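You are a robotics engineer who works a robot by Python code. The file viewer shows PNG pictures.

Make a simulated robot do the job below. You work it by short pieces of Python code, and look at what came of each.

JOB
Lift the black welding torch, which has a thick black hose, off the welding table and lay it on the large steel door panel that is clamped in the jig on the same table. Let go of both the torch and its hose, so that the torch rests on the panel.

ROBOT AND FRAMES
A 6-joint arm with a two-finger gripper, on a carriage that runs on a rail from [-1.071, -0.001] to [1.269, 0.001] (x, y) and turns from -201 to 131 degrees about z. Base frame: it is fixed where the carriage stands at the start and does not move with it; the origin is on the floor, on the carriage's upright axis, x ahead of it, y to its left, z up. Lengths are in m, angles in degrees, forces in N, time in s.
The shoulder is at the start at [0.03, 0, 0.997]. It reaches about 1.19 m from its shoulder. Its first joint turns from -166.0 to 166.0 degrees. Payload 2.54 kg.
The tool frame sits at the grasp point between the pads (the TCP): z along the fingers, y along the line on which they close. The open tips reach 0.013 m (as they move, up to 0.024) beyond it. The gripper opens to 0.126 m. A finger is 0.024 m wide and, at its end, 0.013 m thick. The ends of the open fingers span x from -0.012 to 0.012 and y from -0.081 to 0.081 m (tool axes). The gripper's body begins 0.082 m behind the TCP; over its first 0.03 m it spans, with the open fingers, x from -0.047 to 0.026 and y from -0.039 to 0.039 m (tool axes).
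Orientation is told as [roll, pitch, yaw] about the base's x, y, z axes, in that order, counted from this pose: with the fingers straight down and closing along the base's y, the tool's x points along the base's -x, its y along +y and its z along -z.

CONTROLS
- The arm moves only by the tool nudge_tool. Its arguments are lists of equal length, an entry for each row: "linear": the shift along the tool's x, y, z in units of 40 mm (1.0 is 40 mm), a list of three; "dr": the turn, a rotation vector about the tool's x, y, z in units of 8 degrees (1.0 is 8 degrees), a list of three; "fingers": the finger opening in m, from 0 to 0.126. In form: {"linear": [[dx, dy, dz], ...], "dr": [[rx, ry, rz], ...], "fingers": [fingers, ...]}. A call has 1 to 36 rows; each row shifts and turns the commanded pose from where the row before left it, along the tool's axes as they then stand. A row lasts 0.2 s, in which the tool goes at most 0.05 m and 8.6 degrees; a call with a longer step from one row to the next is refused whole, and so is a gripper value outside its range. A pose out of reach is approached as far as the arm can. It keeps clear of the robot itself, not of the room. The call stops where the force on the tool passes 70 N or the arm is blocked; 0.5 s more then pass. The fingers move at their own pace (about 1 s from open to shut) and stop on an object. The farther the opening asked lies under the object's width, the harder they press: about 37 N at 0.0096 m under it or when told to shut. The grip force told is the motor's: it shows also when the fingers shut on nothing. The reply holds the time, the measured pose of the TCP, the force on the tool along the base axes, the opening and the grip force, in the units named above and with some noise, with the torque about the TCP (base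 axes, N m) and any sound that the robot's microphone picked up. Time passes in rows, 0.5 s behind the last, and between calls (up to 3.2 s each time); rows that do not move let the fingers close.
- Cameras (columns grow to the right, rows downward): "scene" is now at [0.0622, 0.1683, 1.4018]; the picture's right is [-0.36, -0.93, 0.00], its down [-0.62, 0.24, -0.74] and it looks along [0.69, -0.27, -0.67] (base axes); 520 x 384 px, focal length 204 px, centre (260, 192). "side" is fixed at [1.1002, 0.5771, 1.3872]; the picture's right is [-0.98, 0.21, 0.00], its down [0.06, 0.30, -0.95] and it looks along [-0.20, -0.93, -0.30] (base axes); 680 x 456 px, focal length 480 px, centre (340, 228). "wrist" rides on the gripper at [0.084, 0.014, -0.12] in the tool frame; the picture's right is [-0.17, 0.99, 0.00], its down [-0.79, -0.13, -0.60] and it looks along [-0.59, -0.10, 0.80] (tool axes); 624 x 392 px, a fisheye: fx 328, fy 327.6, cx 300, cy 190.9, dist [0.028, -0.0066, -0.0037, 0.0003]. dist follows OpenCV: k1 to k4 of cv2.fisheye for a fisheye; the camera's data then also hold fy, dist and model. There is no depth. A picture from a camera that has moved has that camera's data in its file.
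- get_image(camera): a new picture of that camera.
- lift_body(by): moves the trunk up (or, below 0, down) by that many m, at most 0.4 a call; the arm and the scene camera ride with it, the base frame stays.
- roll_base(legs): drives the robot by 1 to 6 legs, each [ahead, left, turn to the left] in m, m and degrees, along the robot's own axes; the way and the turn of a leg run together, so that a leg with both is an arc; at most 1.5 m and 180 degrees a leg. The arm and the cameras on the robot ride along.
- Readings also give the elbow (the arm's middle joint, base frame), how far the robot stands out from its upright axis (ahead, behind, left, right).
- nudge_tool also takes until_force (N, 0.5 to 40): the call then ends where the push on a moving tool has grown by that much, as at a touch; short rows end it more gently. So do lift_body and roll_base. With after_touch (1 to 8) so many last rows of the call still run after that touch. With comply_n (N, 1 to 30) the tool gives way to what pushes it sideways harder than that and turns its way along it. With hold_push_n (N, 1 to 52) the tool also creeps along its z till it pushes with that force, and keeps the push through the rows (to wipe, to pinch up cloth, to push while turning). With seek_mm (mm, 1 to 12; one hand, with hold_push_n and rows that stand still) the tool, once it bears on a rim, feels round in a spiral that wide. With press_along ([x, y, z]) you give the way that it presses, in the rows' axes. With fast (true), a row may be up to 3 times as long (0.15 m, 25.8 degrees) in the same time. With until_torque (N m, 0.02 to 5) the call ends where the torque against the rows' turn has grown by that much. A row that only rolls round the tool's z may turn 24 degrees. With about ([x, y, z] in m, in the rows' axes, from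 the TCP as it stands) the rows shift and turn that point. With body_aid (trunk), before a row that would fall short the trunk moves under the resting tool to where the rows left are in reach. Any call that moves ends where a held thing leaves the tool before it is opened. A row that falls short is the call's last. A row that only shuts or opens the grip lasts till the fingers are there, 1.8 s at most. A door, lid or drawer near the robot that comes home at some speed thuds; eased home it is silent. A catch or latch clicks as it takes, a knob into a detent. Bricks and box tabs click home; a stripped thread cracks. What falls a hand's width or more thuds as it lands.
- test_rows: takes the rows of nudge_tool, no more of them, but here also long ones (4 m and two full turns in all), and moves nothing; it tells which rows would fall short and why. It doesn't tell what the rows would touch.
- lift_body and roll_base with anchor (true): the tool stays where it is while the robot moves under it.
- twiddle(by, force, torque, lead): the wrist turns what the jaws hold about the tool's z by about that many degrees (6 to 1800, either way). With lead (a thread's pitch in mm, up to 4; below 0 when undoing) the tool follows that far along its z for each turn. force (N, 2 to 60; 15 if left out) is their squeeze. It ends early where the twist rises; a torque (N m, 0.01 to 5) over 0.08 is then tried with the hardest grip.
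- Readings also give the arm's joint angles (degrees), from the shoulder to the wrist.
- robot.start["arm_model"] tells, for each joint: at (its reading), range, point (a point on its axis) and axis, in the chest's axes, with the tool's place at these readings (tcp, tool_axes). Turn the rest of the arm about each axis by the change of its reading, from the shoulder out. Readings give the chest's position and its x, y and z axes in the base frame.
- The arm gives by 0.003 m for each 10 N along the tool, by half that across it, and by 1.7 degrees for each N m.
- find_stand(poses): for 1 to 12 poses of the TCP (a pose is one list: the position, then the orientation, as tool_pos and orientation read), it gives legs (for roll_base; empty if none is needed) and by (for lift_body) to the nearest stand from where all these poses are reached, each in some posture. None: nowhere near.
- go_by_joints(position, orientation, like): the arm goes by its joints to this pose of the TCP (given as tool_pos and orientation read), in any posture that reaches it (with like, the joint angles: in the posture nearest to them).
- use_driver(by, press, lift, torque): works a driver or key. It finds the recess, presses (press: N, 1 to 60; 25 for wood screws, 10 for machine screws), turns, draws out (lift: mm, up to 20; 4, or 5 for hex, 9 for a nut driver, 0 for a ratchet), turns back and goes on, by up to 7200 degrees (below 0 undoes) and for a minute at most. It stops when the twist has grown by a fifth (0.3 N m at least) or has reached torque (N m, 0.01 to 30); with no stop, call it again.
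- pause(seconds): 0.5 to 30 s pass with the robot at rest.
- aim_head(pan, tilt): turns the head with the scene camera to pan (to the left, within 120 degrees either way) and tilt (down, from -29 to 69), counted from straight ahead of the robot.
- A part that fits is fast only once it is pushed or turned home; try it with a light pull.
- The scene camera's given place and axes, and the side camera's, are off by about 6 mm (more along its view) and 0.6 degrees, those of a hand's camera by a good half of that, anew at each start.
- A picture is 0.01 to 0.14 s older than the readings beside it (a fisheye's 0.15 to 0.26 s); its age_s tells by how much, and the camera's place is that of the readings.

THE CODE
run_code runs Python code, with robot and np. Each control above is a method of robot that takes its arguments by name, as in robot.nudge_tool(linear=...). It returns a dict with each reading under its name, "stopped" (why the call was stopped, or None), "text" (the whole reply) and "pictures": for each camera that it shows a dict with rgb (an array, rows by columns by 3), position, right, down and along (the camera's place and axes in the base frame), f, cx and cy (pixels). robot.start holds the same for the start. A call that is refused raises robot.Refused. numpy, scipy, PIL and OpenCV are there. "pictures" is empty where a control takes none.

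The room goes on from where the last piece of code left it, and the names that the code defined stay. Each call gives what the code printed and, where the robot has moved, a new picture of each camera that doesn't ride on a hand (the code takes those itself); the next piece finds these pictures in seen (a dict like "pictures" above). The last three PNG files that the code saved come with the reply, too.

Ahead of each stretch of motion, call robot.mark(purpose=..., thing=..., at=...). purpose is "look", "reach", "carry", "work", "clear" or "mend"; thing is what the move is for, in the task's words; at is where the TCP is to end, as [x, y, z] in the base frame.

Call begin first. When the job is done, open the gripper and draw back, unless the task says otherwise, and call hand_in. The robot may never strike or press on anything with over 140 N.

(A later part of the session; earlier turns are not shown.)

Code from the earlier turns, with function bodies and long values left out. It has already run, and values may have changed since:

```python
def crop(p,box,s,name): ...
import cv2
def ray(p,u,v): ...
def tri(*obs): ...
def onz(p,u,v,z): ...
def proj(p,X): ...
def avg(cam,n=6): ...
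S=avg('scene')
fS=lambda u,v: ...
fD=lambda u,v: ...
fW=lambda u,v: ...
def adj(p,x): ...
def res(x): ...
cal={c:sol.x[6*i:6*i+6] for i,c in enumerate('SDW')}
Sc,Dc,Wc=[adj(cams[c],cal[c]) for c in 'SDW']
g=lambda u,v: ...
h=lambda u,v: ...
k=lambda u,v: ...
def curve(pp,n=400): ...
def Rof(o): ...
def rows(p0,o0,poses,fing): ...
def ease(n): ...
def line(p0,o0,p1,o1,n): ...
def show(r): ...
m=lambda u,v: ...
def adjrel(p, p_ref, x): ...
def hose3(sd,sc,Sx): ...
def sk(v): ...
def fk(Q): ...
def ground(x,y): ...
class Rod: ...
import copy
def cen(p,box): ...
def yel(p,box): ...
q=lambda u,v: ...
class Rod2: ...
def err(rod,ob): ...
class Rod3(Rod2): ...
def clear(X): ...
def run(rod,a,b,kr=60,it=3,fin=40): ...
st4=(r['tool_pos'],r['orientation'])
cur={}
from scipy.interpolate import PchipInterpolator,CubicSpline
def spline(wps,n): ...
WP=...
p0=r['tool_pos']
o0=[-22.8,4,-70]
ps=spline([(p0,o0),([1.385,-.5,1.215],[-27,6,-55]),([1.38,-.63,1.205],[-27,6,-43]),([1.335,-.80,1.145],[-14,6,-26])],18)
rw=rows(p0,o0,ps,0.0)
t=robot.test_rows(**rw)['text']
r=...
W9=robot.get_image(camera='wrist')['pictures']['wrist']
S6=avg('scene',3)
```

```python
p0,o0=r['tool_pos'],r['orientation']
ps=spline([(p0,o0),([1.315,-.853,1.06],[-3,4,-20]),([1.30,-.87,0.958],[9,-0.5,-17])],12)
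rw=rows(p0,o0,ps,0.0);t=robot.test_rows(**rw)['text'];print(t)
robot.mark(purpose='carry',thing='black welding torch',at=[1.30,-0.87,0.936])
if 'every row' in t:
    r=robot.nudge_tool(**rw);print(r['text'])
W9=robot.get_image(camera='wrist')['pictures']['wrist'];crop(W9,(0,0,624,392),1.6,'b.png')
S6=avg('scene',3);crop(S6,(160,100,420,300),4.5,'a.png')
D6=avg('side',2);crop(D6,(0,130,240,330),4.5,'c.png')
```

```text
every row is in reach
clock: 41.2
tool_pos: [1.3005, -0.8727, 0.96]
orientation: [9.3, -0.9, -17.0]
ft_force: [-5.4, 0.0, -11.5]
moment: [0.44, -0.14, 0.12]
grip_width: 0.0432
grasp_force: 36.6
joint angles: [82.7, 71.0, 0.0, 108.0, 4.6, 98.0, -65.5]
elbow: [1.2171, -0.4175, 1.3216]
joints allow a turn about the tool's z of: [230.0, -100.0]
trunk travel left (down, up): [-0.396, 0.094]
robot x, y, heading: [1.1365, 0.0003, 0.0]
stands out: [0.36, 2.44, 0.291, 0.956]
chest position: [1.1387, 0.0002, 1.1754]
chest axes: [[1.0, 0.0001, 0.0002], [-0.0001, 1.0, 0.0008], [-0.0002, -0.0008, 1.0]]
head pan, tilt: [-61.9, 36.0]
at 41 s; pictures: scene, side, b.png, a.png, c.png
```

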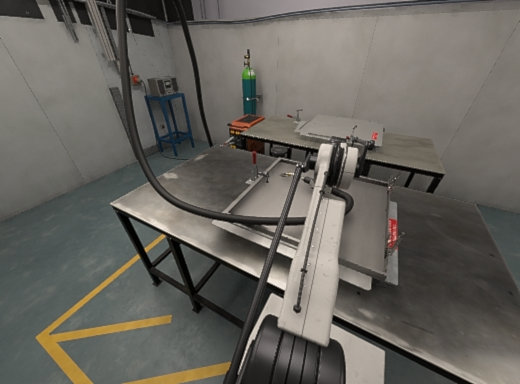

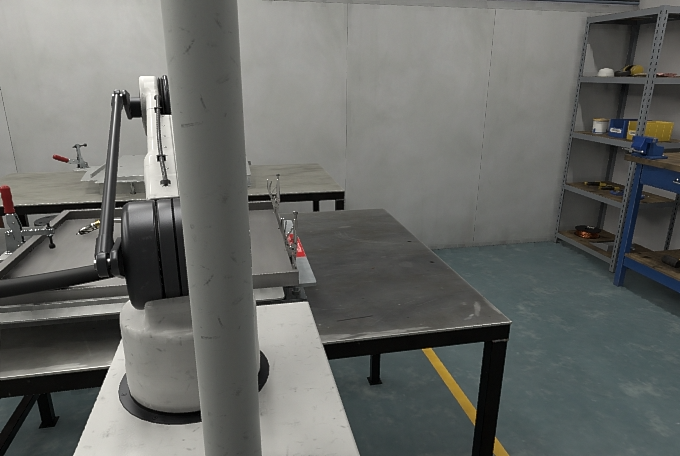

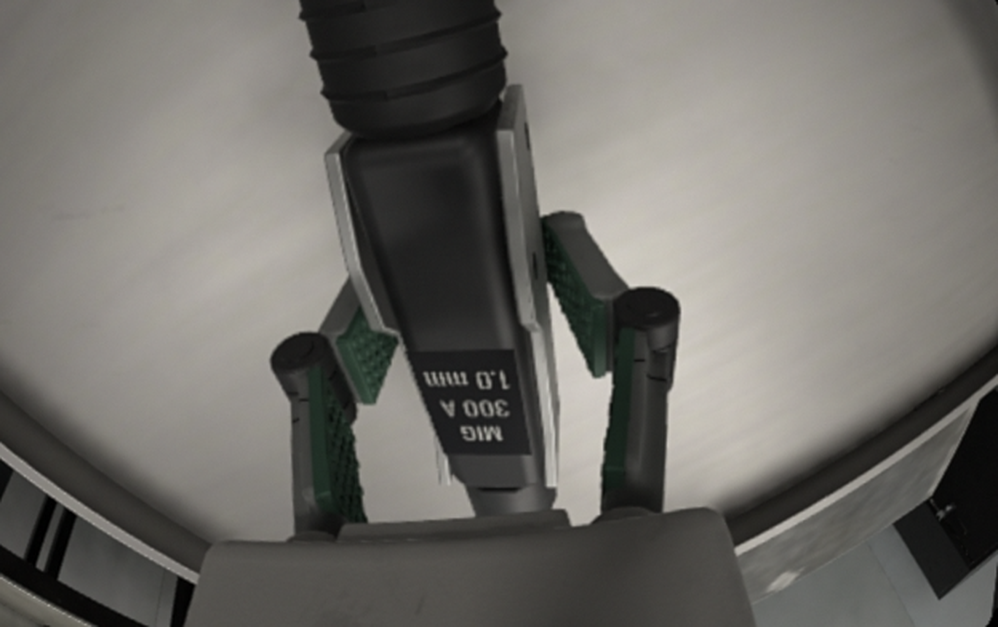

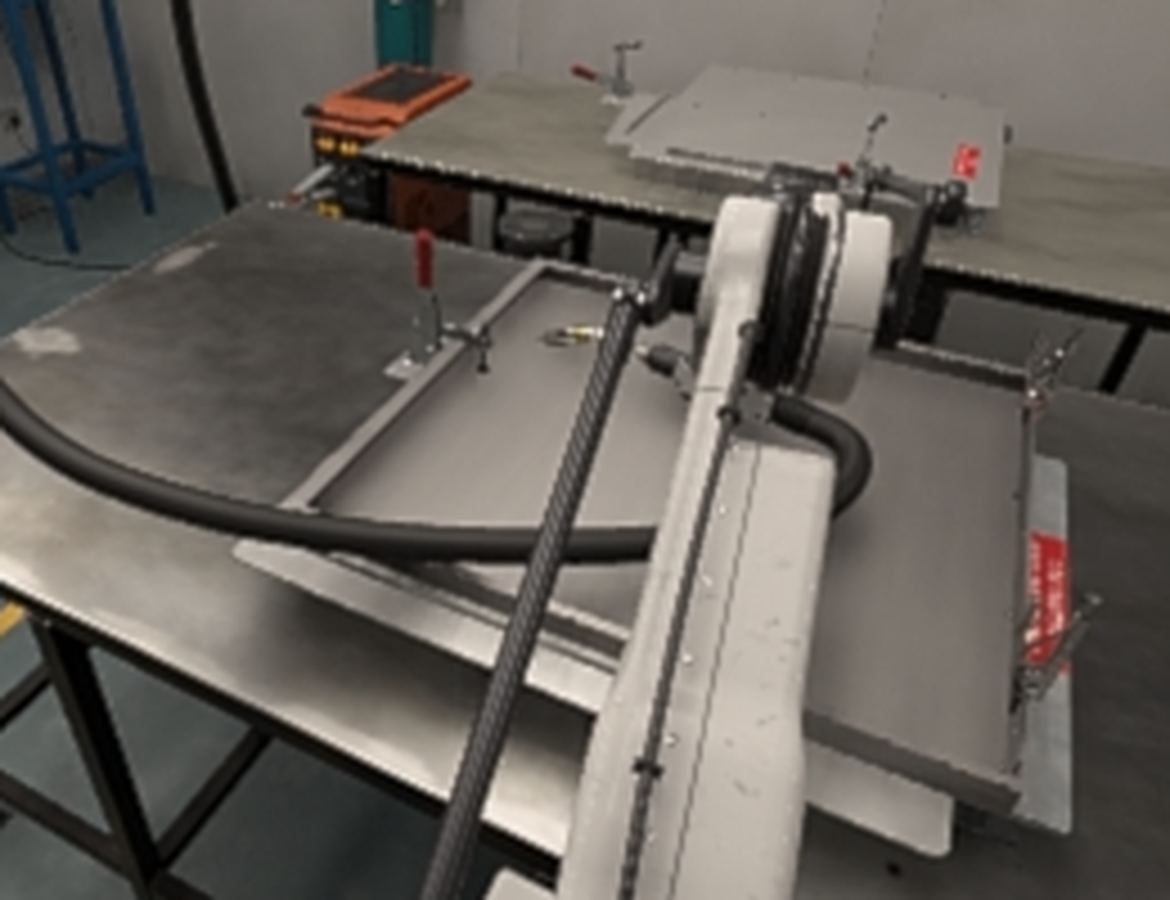

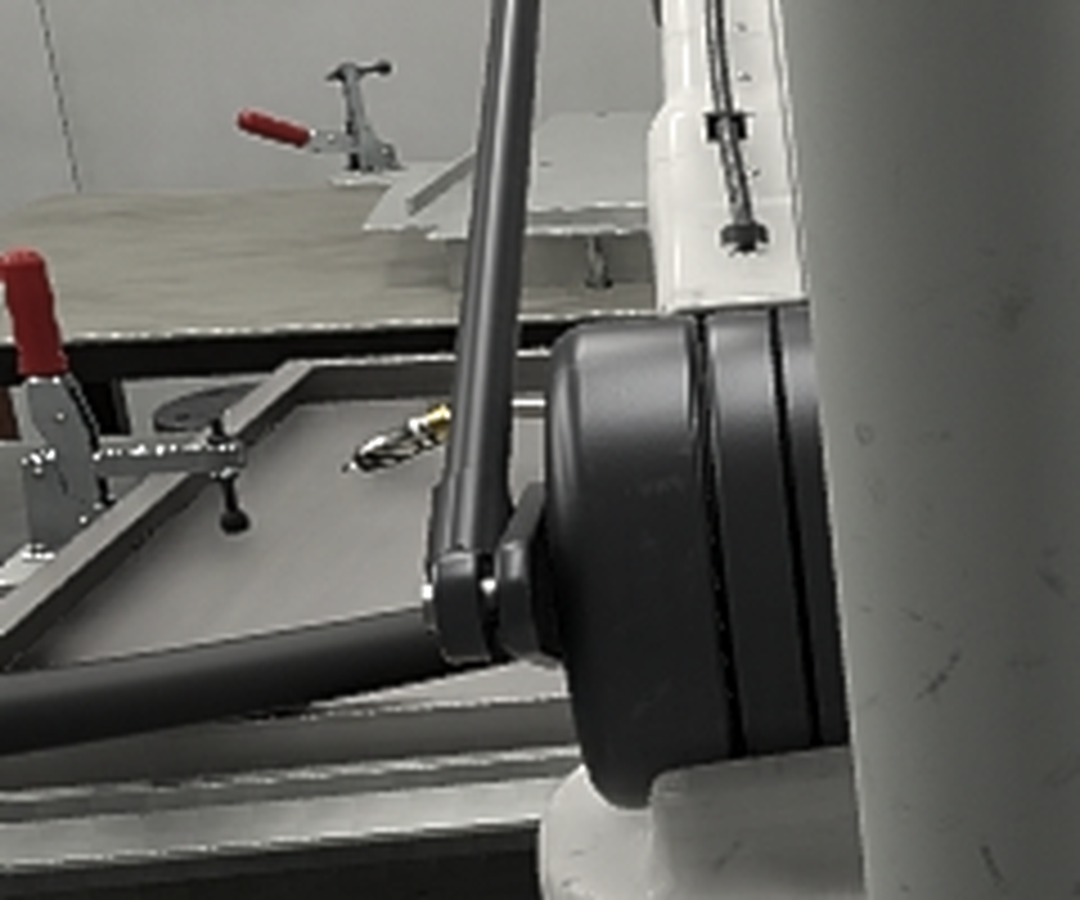

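```python
S6c=adjrel(S6,S,cal['S'])
print('tip',tri((Dc,347/4.5,130+467/4.5),(S6c,160+541/4.5,100+341/4.5)))
print('foot',tri((Dc,235/4.5,130+521/4.5),(S6c,160+484/4.5,100+367/4.5)))
o,d=ray(Dc,347/4.5,130+467/4.5)
for t_ in np.arange(1.60,1.72,0.02):
    X=o+d*t_;print(X.round(3),(Rof(r['orientation']).T@(X-r['tool_pos'])).round(3))
print('tip in tool before',(Rof([4,0,-80.2]).T@(np.array([0.7286,-0.6676,1.1653])-[0.6755,-0.3646,1.2103])).round(3))
for uv in[(400,541),(500,545),(640,541),(845,490),(853,455),(790,410)]:print(onz(S6c,160+uv[0]/4.5,100+uv[1]/4.5,0.955))
```

```text
tip (array([ 1.5833, -0.9384,  0.9123]), [0.0039, 0.0039])
foot (array([ 1.6231, -0.84  ,  0.9115]), [0.0021, 0.0021])
[ 1.569 -0.88   0.931] [-0.258  0.065  0.044]
[ 1.575 -0.899  0.925] [-0.269  0.048  0.048]
[ 1.58  -0.917  0.919] [-0.28   0.032  0.051]
[ 1.586 -0.935  0.914] [-0.291  0.015  0.054]
[ 1.592 -0.953  0.908] [-0.302 -0.001  0.057]
[ 1.598 -0.972  0.902] [-0.312 -0.018  0.06 ]
tip in tool before [-0.308 -0.002  0.045]
[ 1.5234 -0.4538  0.955 ]
[ 1.4333 -0.4957  0.955 ]
[ 1.3129 -0.5667  0.955 ]
[ 1.1457 -0.7449  0.955 ]
[ 1.1477 -0.812   0.955 ]
[ 1.2277 -0.8672  0.955 ]
at 41 s; pictures: none, as the robot has not moved
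```

```python
p0,o0=r['tool_pos'],r['orientation']
Of=[12,-3.5,-16]
ps=[(np.array(p0)+s_*(np.array([1.262,-.872,0.947])-p0),np.array(o0)+min(1,1.4*s_)*(np.array(Of)-o0)) for s_ in np.arange(1,9)/8]
ps+=[([1.262,-.872,z],Of) for z in np.arange(0.945,0.924,-0.002)]
rw=rows(p0,o0,ps,0.0);t=robot.test_rows(**rw)['text'];print(t)
robot.mark(purpose='carry',thing='black welding torch',at=[1.262,-0.872,0.936])
if 'every row' in t:
    r=robot.nudge_tool(**rw,until_force=7);print(r['text'])
W9=robot.get_image(camera='wrist')['pictures']['wrist'];crop(W9,(0,0,624,392),1.6,'b.png')
S6=avg('scene',3);crop(S6,(160,100,420,300),4.5,'a.png')
D6=avg('side',2);crop(D6,(0,130,240,330),4.5,'c.png')
```

```text
every row is in reach
clock: 44.6
tool_pos: [1.2621, -0.873, 0.9421]
orientation: [12.5, -3.8, -16.2]
ft_force: [-2.6, -1.1, -10.7]
moment: [0.29, -0.14, -0.03]
grip_width: 0.0432
grasp_force: 36.2
joint angles: [86.0, 73.2, 0.0, 108.7, 7.8, 100.3, -69.5]
elbow: [1.1963, -0.4297, 1.3057]
joints allow a turn about the tool's z of: [240.0, -100.0]
trunk travel left (down, up): [-0.396, 0.094]
robot x, y, heading: [1.1366, 0.0003, 0.0]
stands out: [0.36, 2.44, 0.291, 0.964]
chest position: [1.1389, 0.0004, 1.1754]
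chest axes: [[1.0, 0.0002, 0.0], [-0.0002, 1.0, 0.0007], [0.0, -0.0007, 1.0]]
head pan, tilt: [-61.9, 36.0]
stopped in row 14: the force on the tool changed by as much as was asked; the commanded pose now lies on the row's line, as far along as the tool got
at 45 s; pictures: scene, side, b.png, a.png, c.png
```

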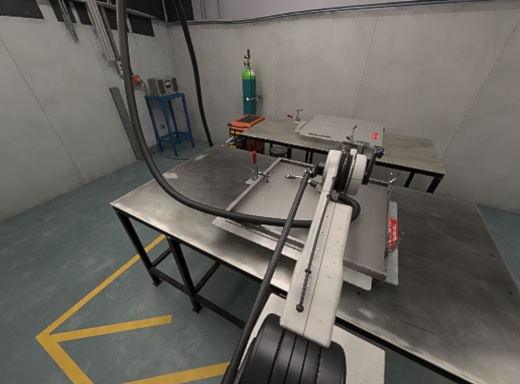

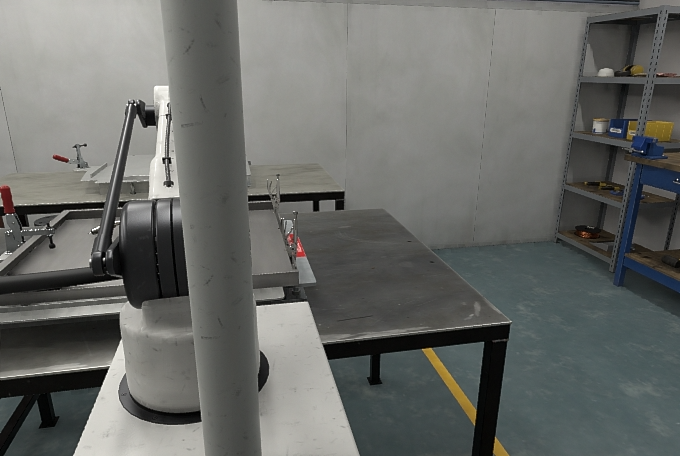

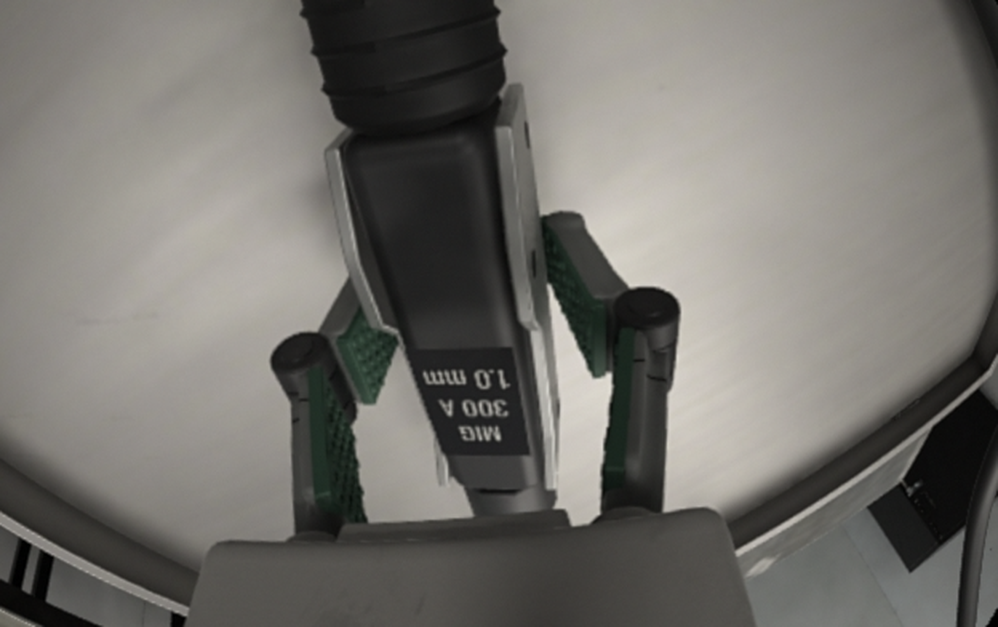

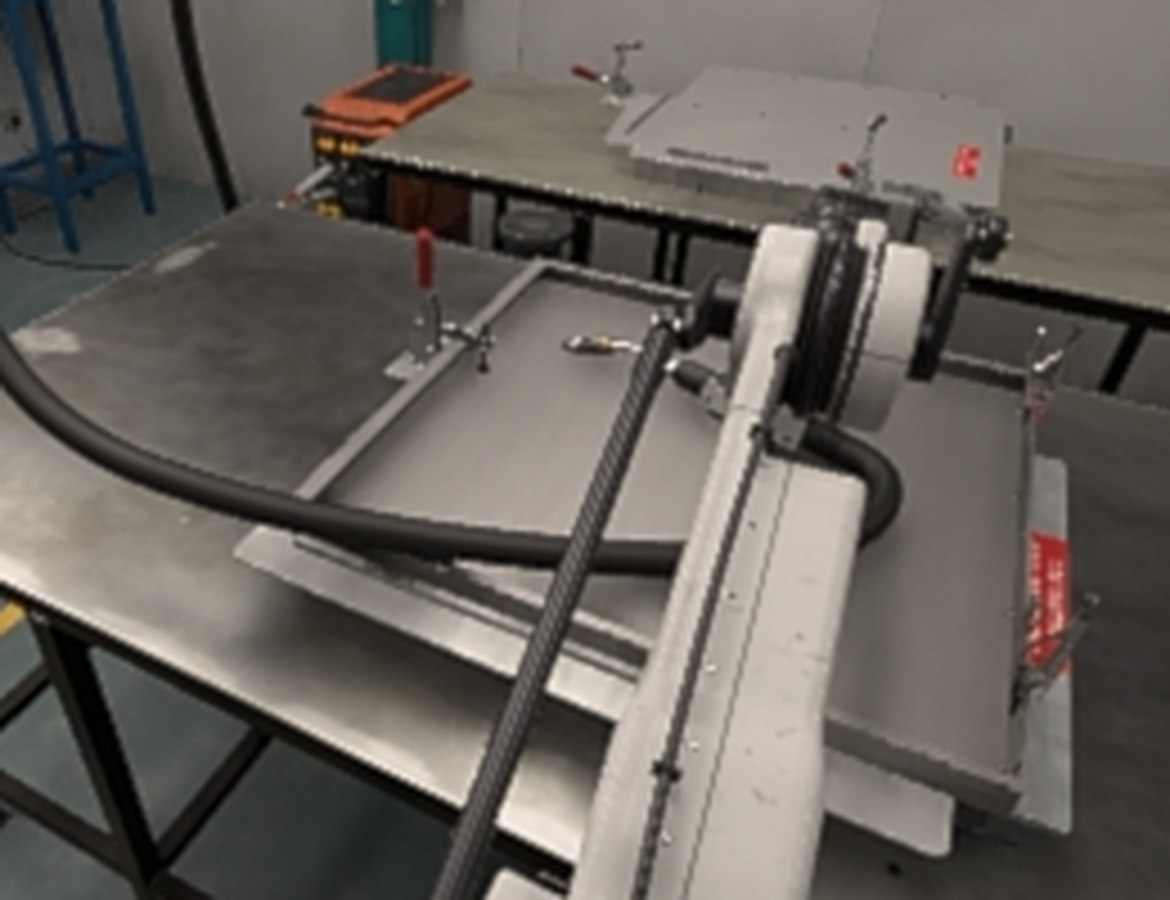

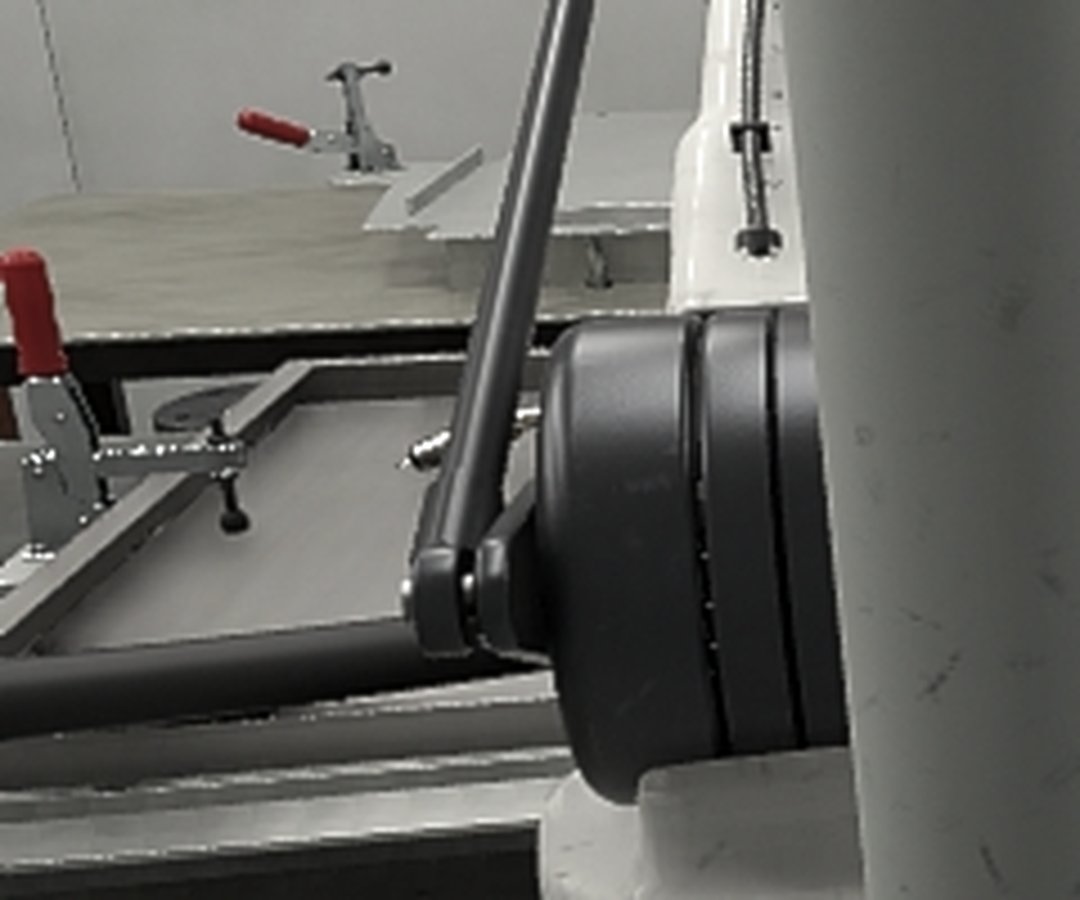

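```python
p0,o0=np.array(r['tool_pos']),r['orientation']
r=robot.nudge_tool(**rows(p0,o0,[(p0-[0,0,.0015],o0),(p0-[0,0,.003],o0)],0.0));show(r)
if r['ft_force'][2]>-7:
    robot.mark(purpose='clear',thing='black welding torch',at=list(r['tool_pos']))
    r=robot.nudge_tool(linear=[[0,0,0]]*4,dr=[[0,0,0]]*4,fingers=[0.044,0.053,0.063,0.074]);print(r['text'])
W9=robot.get_image(camera='wrist')['pictures']['wrist'];crop(W9,(0,0,624,392),1.6,'b.png')
S6=avg('scene',3);crop(S6,(160,100,420,300),4.5,'a.png')
```

```text
{'stopped': None, 'clock': 45.2, 'tool_pos': [1.2605, -0.8725, 0.9414], 'orientation': [12.1, -3.7, -16.2], 'ft_force': [-4.9, 1.9, -6.5], 'moment': [0.33, -0.4, 0.01], 'grip_width': 0.0432, 'grasp_force': 36.3, 'joint angles': [86.0, 73.1, 0.0, 108.9, 7.8, 100.1, -69.5], 'robot x, y, heading': [1.1365, 0.0003, 0.0]}
clock: 48.4
tool_pos: [1.2606, -0.8737, 0.9419]
orientation: [11.0, -3.1, -15.8]
ft_force: [0.4, 0.5, -1.6]
mean force: [-0.47, -0.35, -1.55]
moment: [-0.04, -0.02, 0.03]
grip_width: 0.0729
grasp_force: 0.0
joint angles: [85.7, 72.4, 0.0, 109.4, 6.5, 99.2, -69.7]
elbow: [1.1988, -0.4256, 1.3099]
joints allow a turn about the tool's z of: [240.0, -100.0]
trunk travel left (down, up): [-0.395, 0.095]
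robot x, y, heading: [1.1365, 0.0003, 0.0]
stands out: [0.36, 2.44, 0.292, 0.959]
chest position: [1.1396, 0.0002, 1.1749]
chest axes: [[1.0, 0.0001, 0.0001], [-0.0001, 1.0, 0.0], [-0.0001, 0.0, 1.0]]
head pan, tilt: [-61.9, 36.0]
at 48 s; pictures: scene, side, b.png, a.png
```

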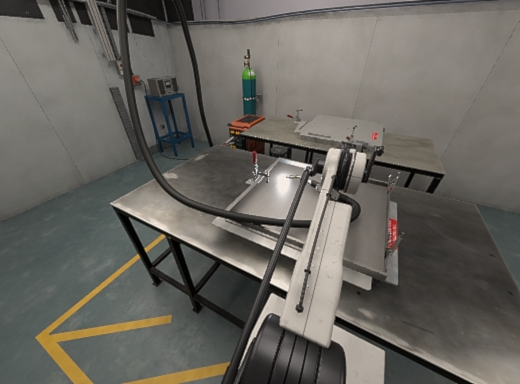

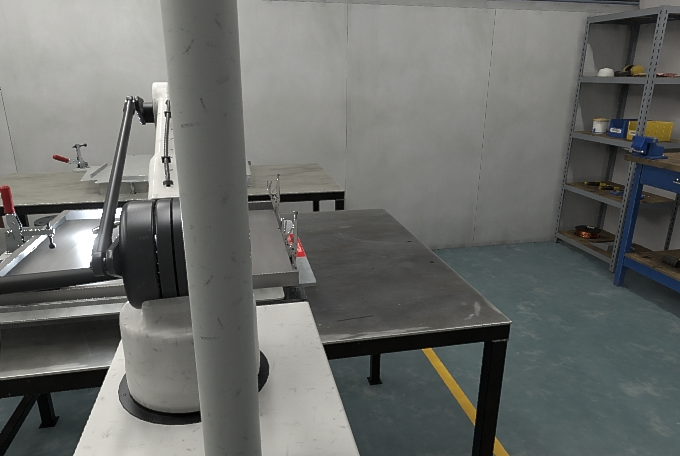

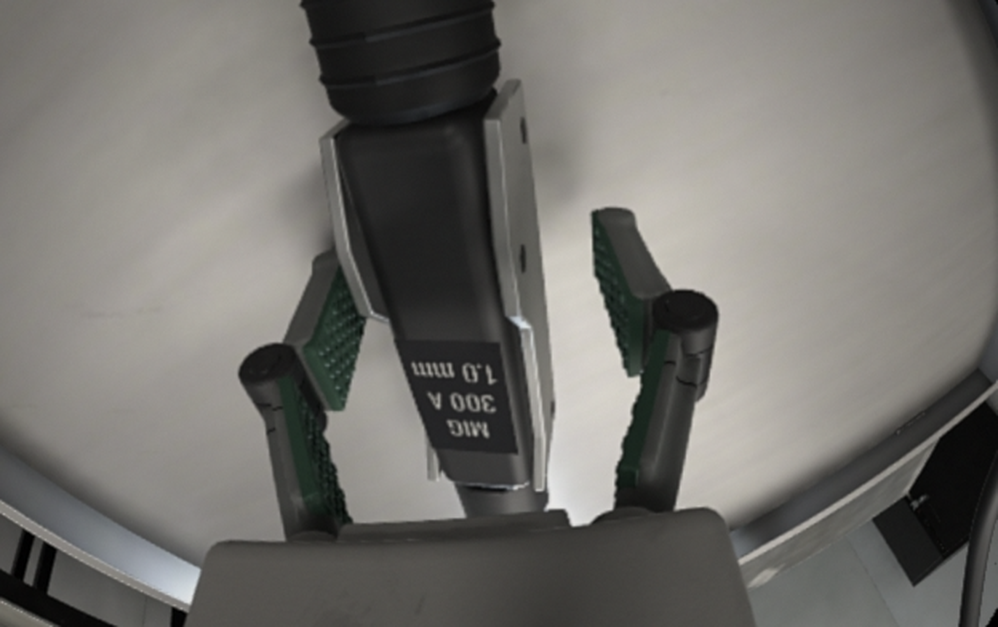

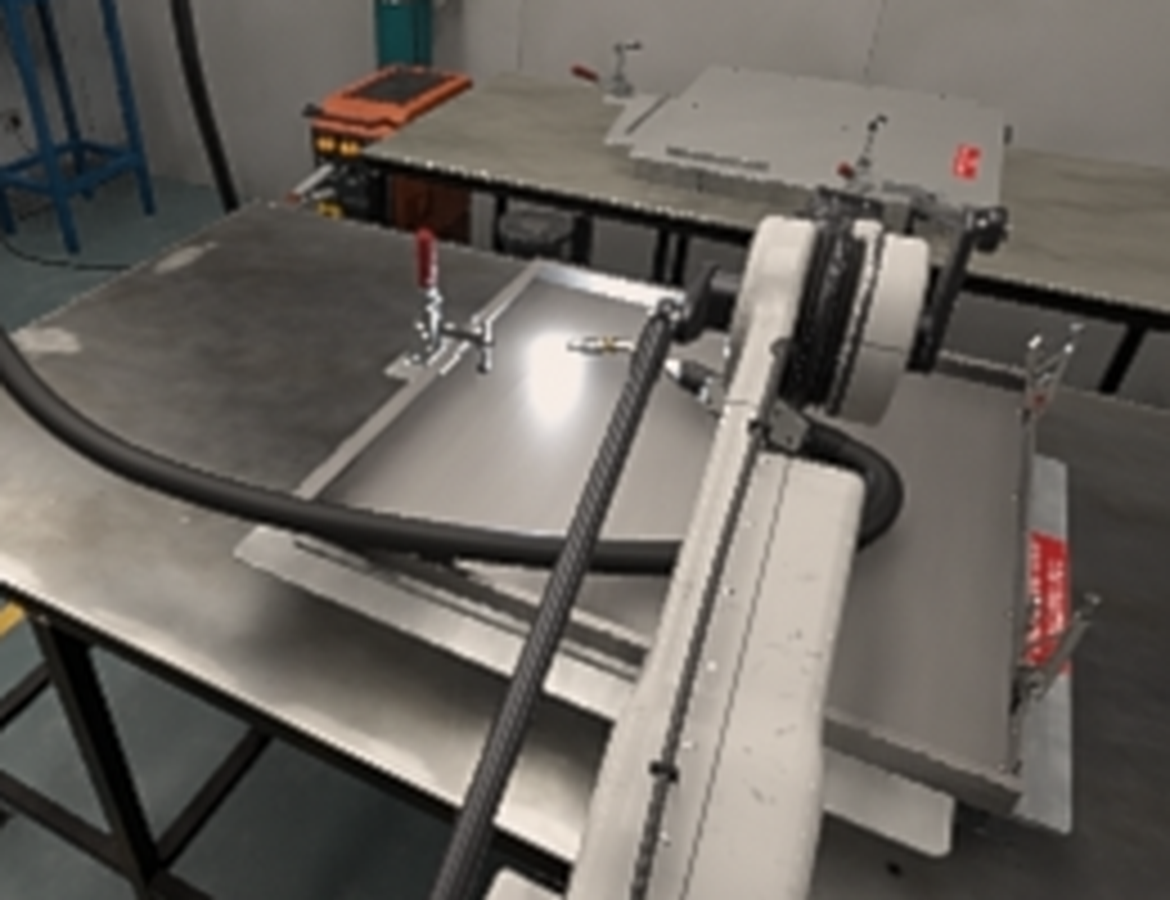

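```python
p0,o0=np.array(r['tool_pos']),r['orientation']
up=p0-0.07*Rof(o0)[:,2]
E=[1.0,-0.62,1.28]
ps=spline([(p0,o0),(p0-0.035*Rof(o0)[:,2],o0),(up,o0),([1.21,-.83,1.16],[5,-1,-16]),(E,[0,0,-16])],20)
f=[min(0.124,0.076+0.006*i) for i in range(20)]
rw=rows(p0,o0,ps,f);t=robot.test_rows(**rw)['text'];print(t)
robot.mark(purpose='clear',thing='black welding torch',at=E)
if 'every row' in t:
    r=robot.nudge_tool(**rw);print(r['text'])
W9=avg('wrist',2);crop(W9,(0,0,624,392),2,'b.png')
S7=avg('scene',4);crop(S7,(160,100,420,300),4.5,'a.png')
```

```text
every row is in reach
clock: 52.9
tool_pos: [1.0016, -0.6183, 1.2753]
orientation: [-0.2, -0.1, -15.9]
ft_force: [0.4, -0.6, 0.2]
moment: [-0.03, 0.03, 0.03]
grip_width: 0.1224
grasp_force: 0.0
joint angles: [105.1, 17.9, 0.0, 102.6, 0.1, 89.8, -89.1]
elbow: [1.1355, -0.1317, 1.6033]
joints allow a turn about the tool's z of: [260.0, -80.0]
trunk travel left (down, up): [-0.395, 0.095]
robot x, y, heading: [1.1365, 0.0003, 0.0]
stands out: [0.36, 2.44, 0.292, 0.699]
chest position: [1.1397, 0.0003, 1.1749]
chest axes: [[1.0, 0.0002, 0.0], [-0.0002, 1.0, -0.0001], [0.0, 0.0001, 1.0]]
head pan, tilt: [-61.9, 36.0]
at 53 s; pictures: scene, side, b.png, a.png
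```

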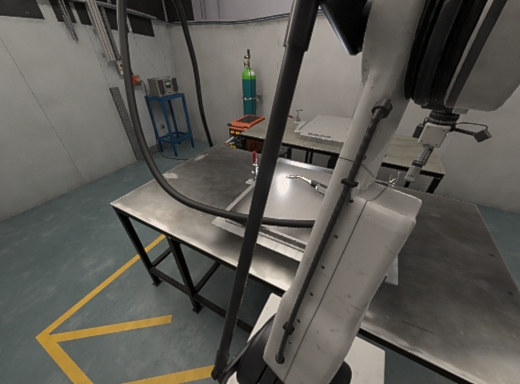

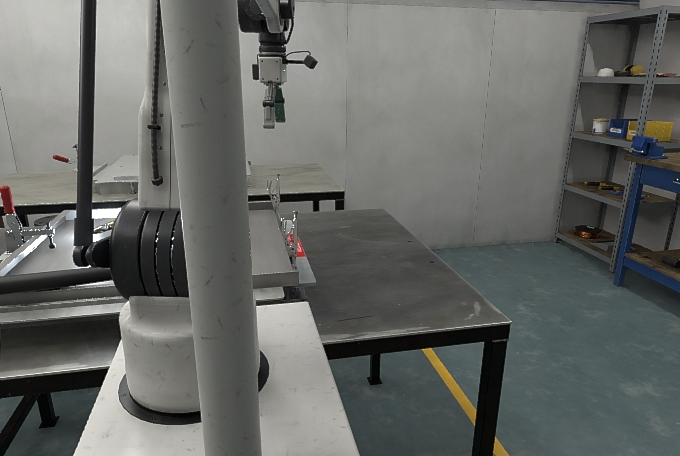

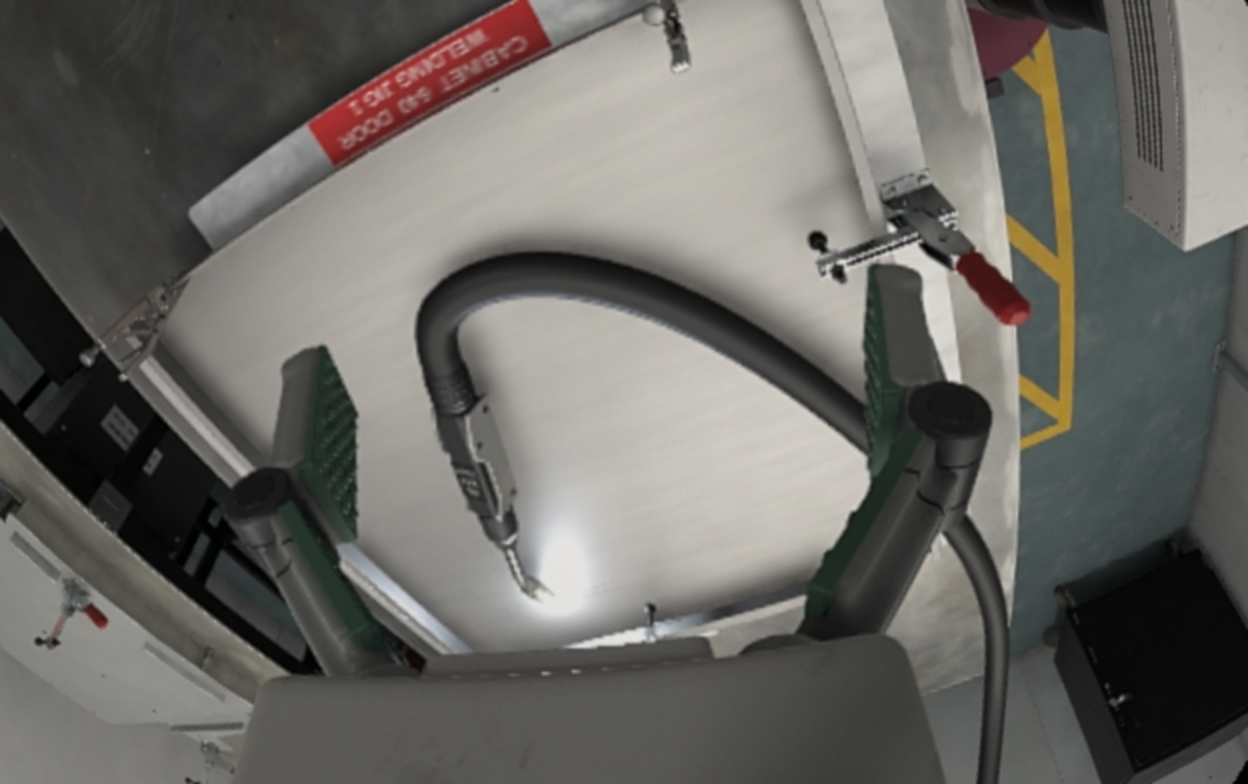

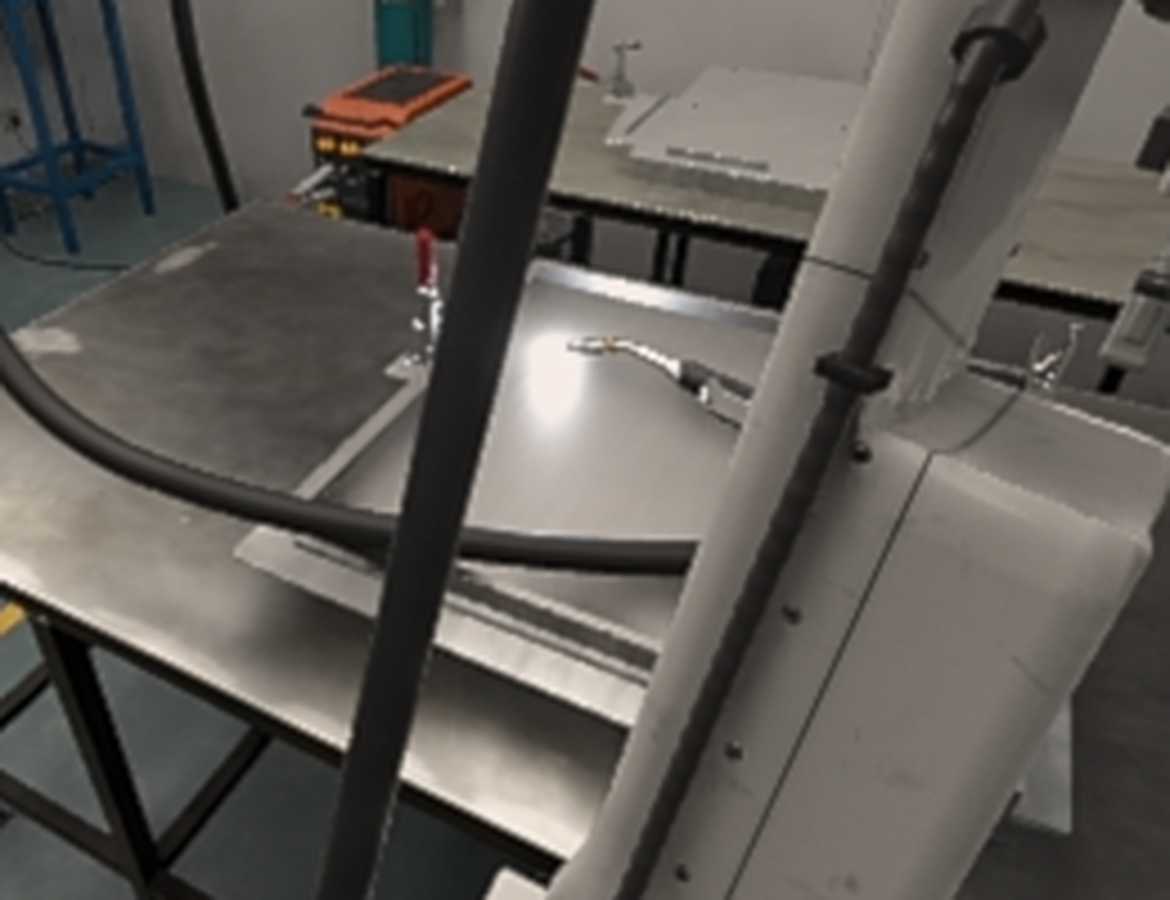

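```python
r=robot.pause(seconds=3);show(r)
W10=avg('wrist',2)
g0=cv2.cvtColor(W9['rgb'],cv2.COLOR_RGB2GRAY).astype(np.float32)[120:310,195:420];g1=cv2.cvtColor(W10['rgb'],cv2.COLOR_RGB2GRAY).astype(np.float32)[120:310,195:420]
print('shift px',cv2.phaseCorrelate(g0,g1),np.abs(g0-g1).mean(),np.abs(g0-g1).max())
print('near clamp top expected',proj(W10,[1.2,-0.423,1.093])*2,'plier',proj(W10,[0.9627,-0.5744,1.0457])*2,proj(W10,[0.964,-1.056,1.044])*2)
crop(W10,(170,110,370,330),4.5,'a.png')
```

```text
{'stopped': None, 'clock': 55.9, 'tool_pos': [1.0016, -0.6184, 1.2753], 'orientation': [-0.2, 0.0, -16.0], 'ft_force': [0.4, -0.1, 1.1], 'moment': [0.02, 0.0, 0.01], 'grip_width': 0.1224, 'grasp_force': 0.1, 'joint angles': [105.1, 17.9, 0.0, 102.5, 0.0, 89.8, -89.1], 'robot x, y, heading': [1.1365, 0.0003, 0.0]}
shift px ((0.02279482365155161, 1.3860966574105902), 0.9484526337517633) 8.56255 132.0
near clamp top expected [1025.79412726  323.00278449] plier [646.3870888   16.74224334] [ 88.62212574 358.75755853]
at 56 s; pictures: scene, side, a.png
```

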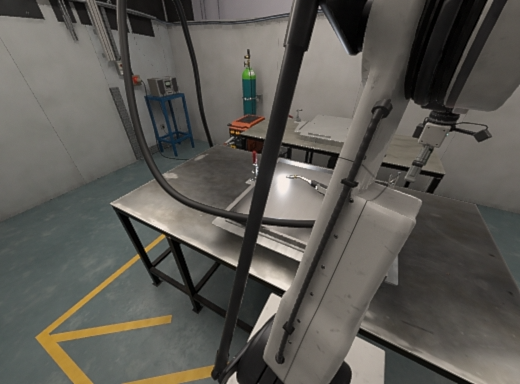

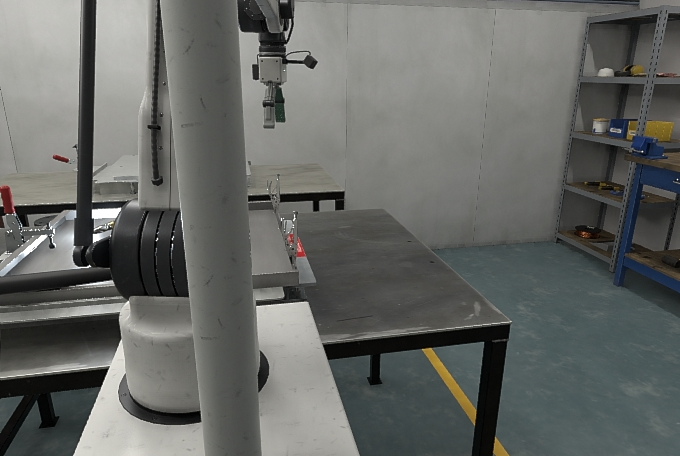

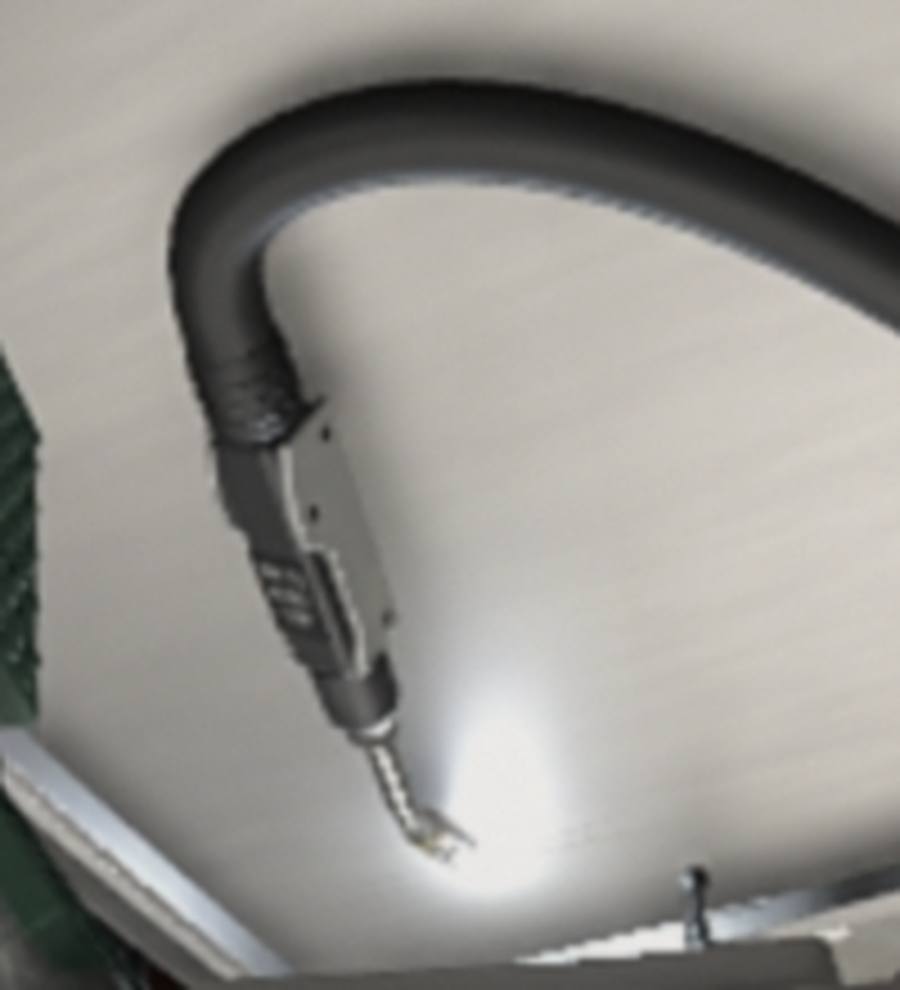

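```python
gr=lambda p,b:cv2.cvtColor(p['rgb'],cv2.COLOR_RGB2GRAY).astype(np.float32)[b[1]:b[3],b[0]:b[2]].copy()
def sh(a,b,box):
    M=np.eye(2,3,dtype=np.float32);_,M=cv2.findTransformECC(gr(a,box),gr(b,box),M,cv2.MOTION_TRANSLATION);return M[:,2].round(2)
print('wrist torch',sh(W9,W10,(200,180,290,300)),'label',sh(W9,W10,(150,5,290,90)),'clamp',sh(W9,W10,(395,80,480,130)))
S8=avg('scene',4)
print('scene torch',sh(S7,S8,(283,170,324,194)),'clamp',sh(S7,S8,(243,147,259,186)),'since release',sh(S6,S8,(280,170,300,186)))
```

```text
wrist torch [-0.34  1.36] label [-0.52  2.28] clamp [-1.18  1.63]
scene torch [-0.02 -0.03] clamp [0.06 0.02] since release [0.03 0.05]
at 56 s; pictures: none, as the robot has not moved
```

Request:
hand_in()

```text
Handed in.
```

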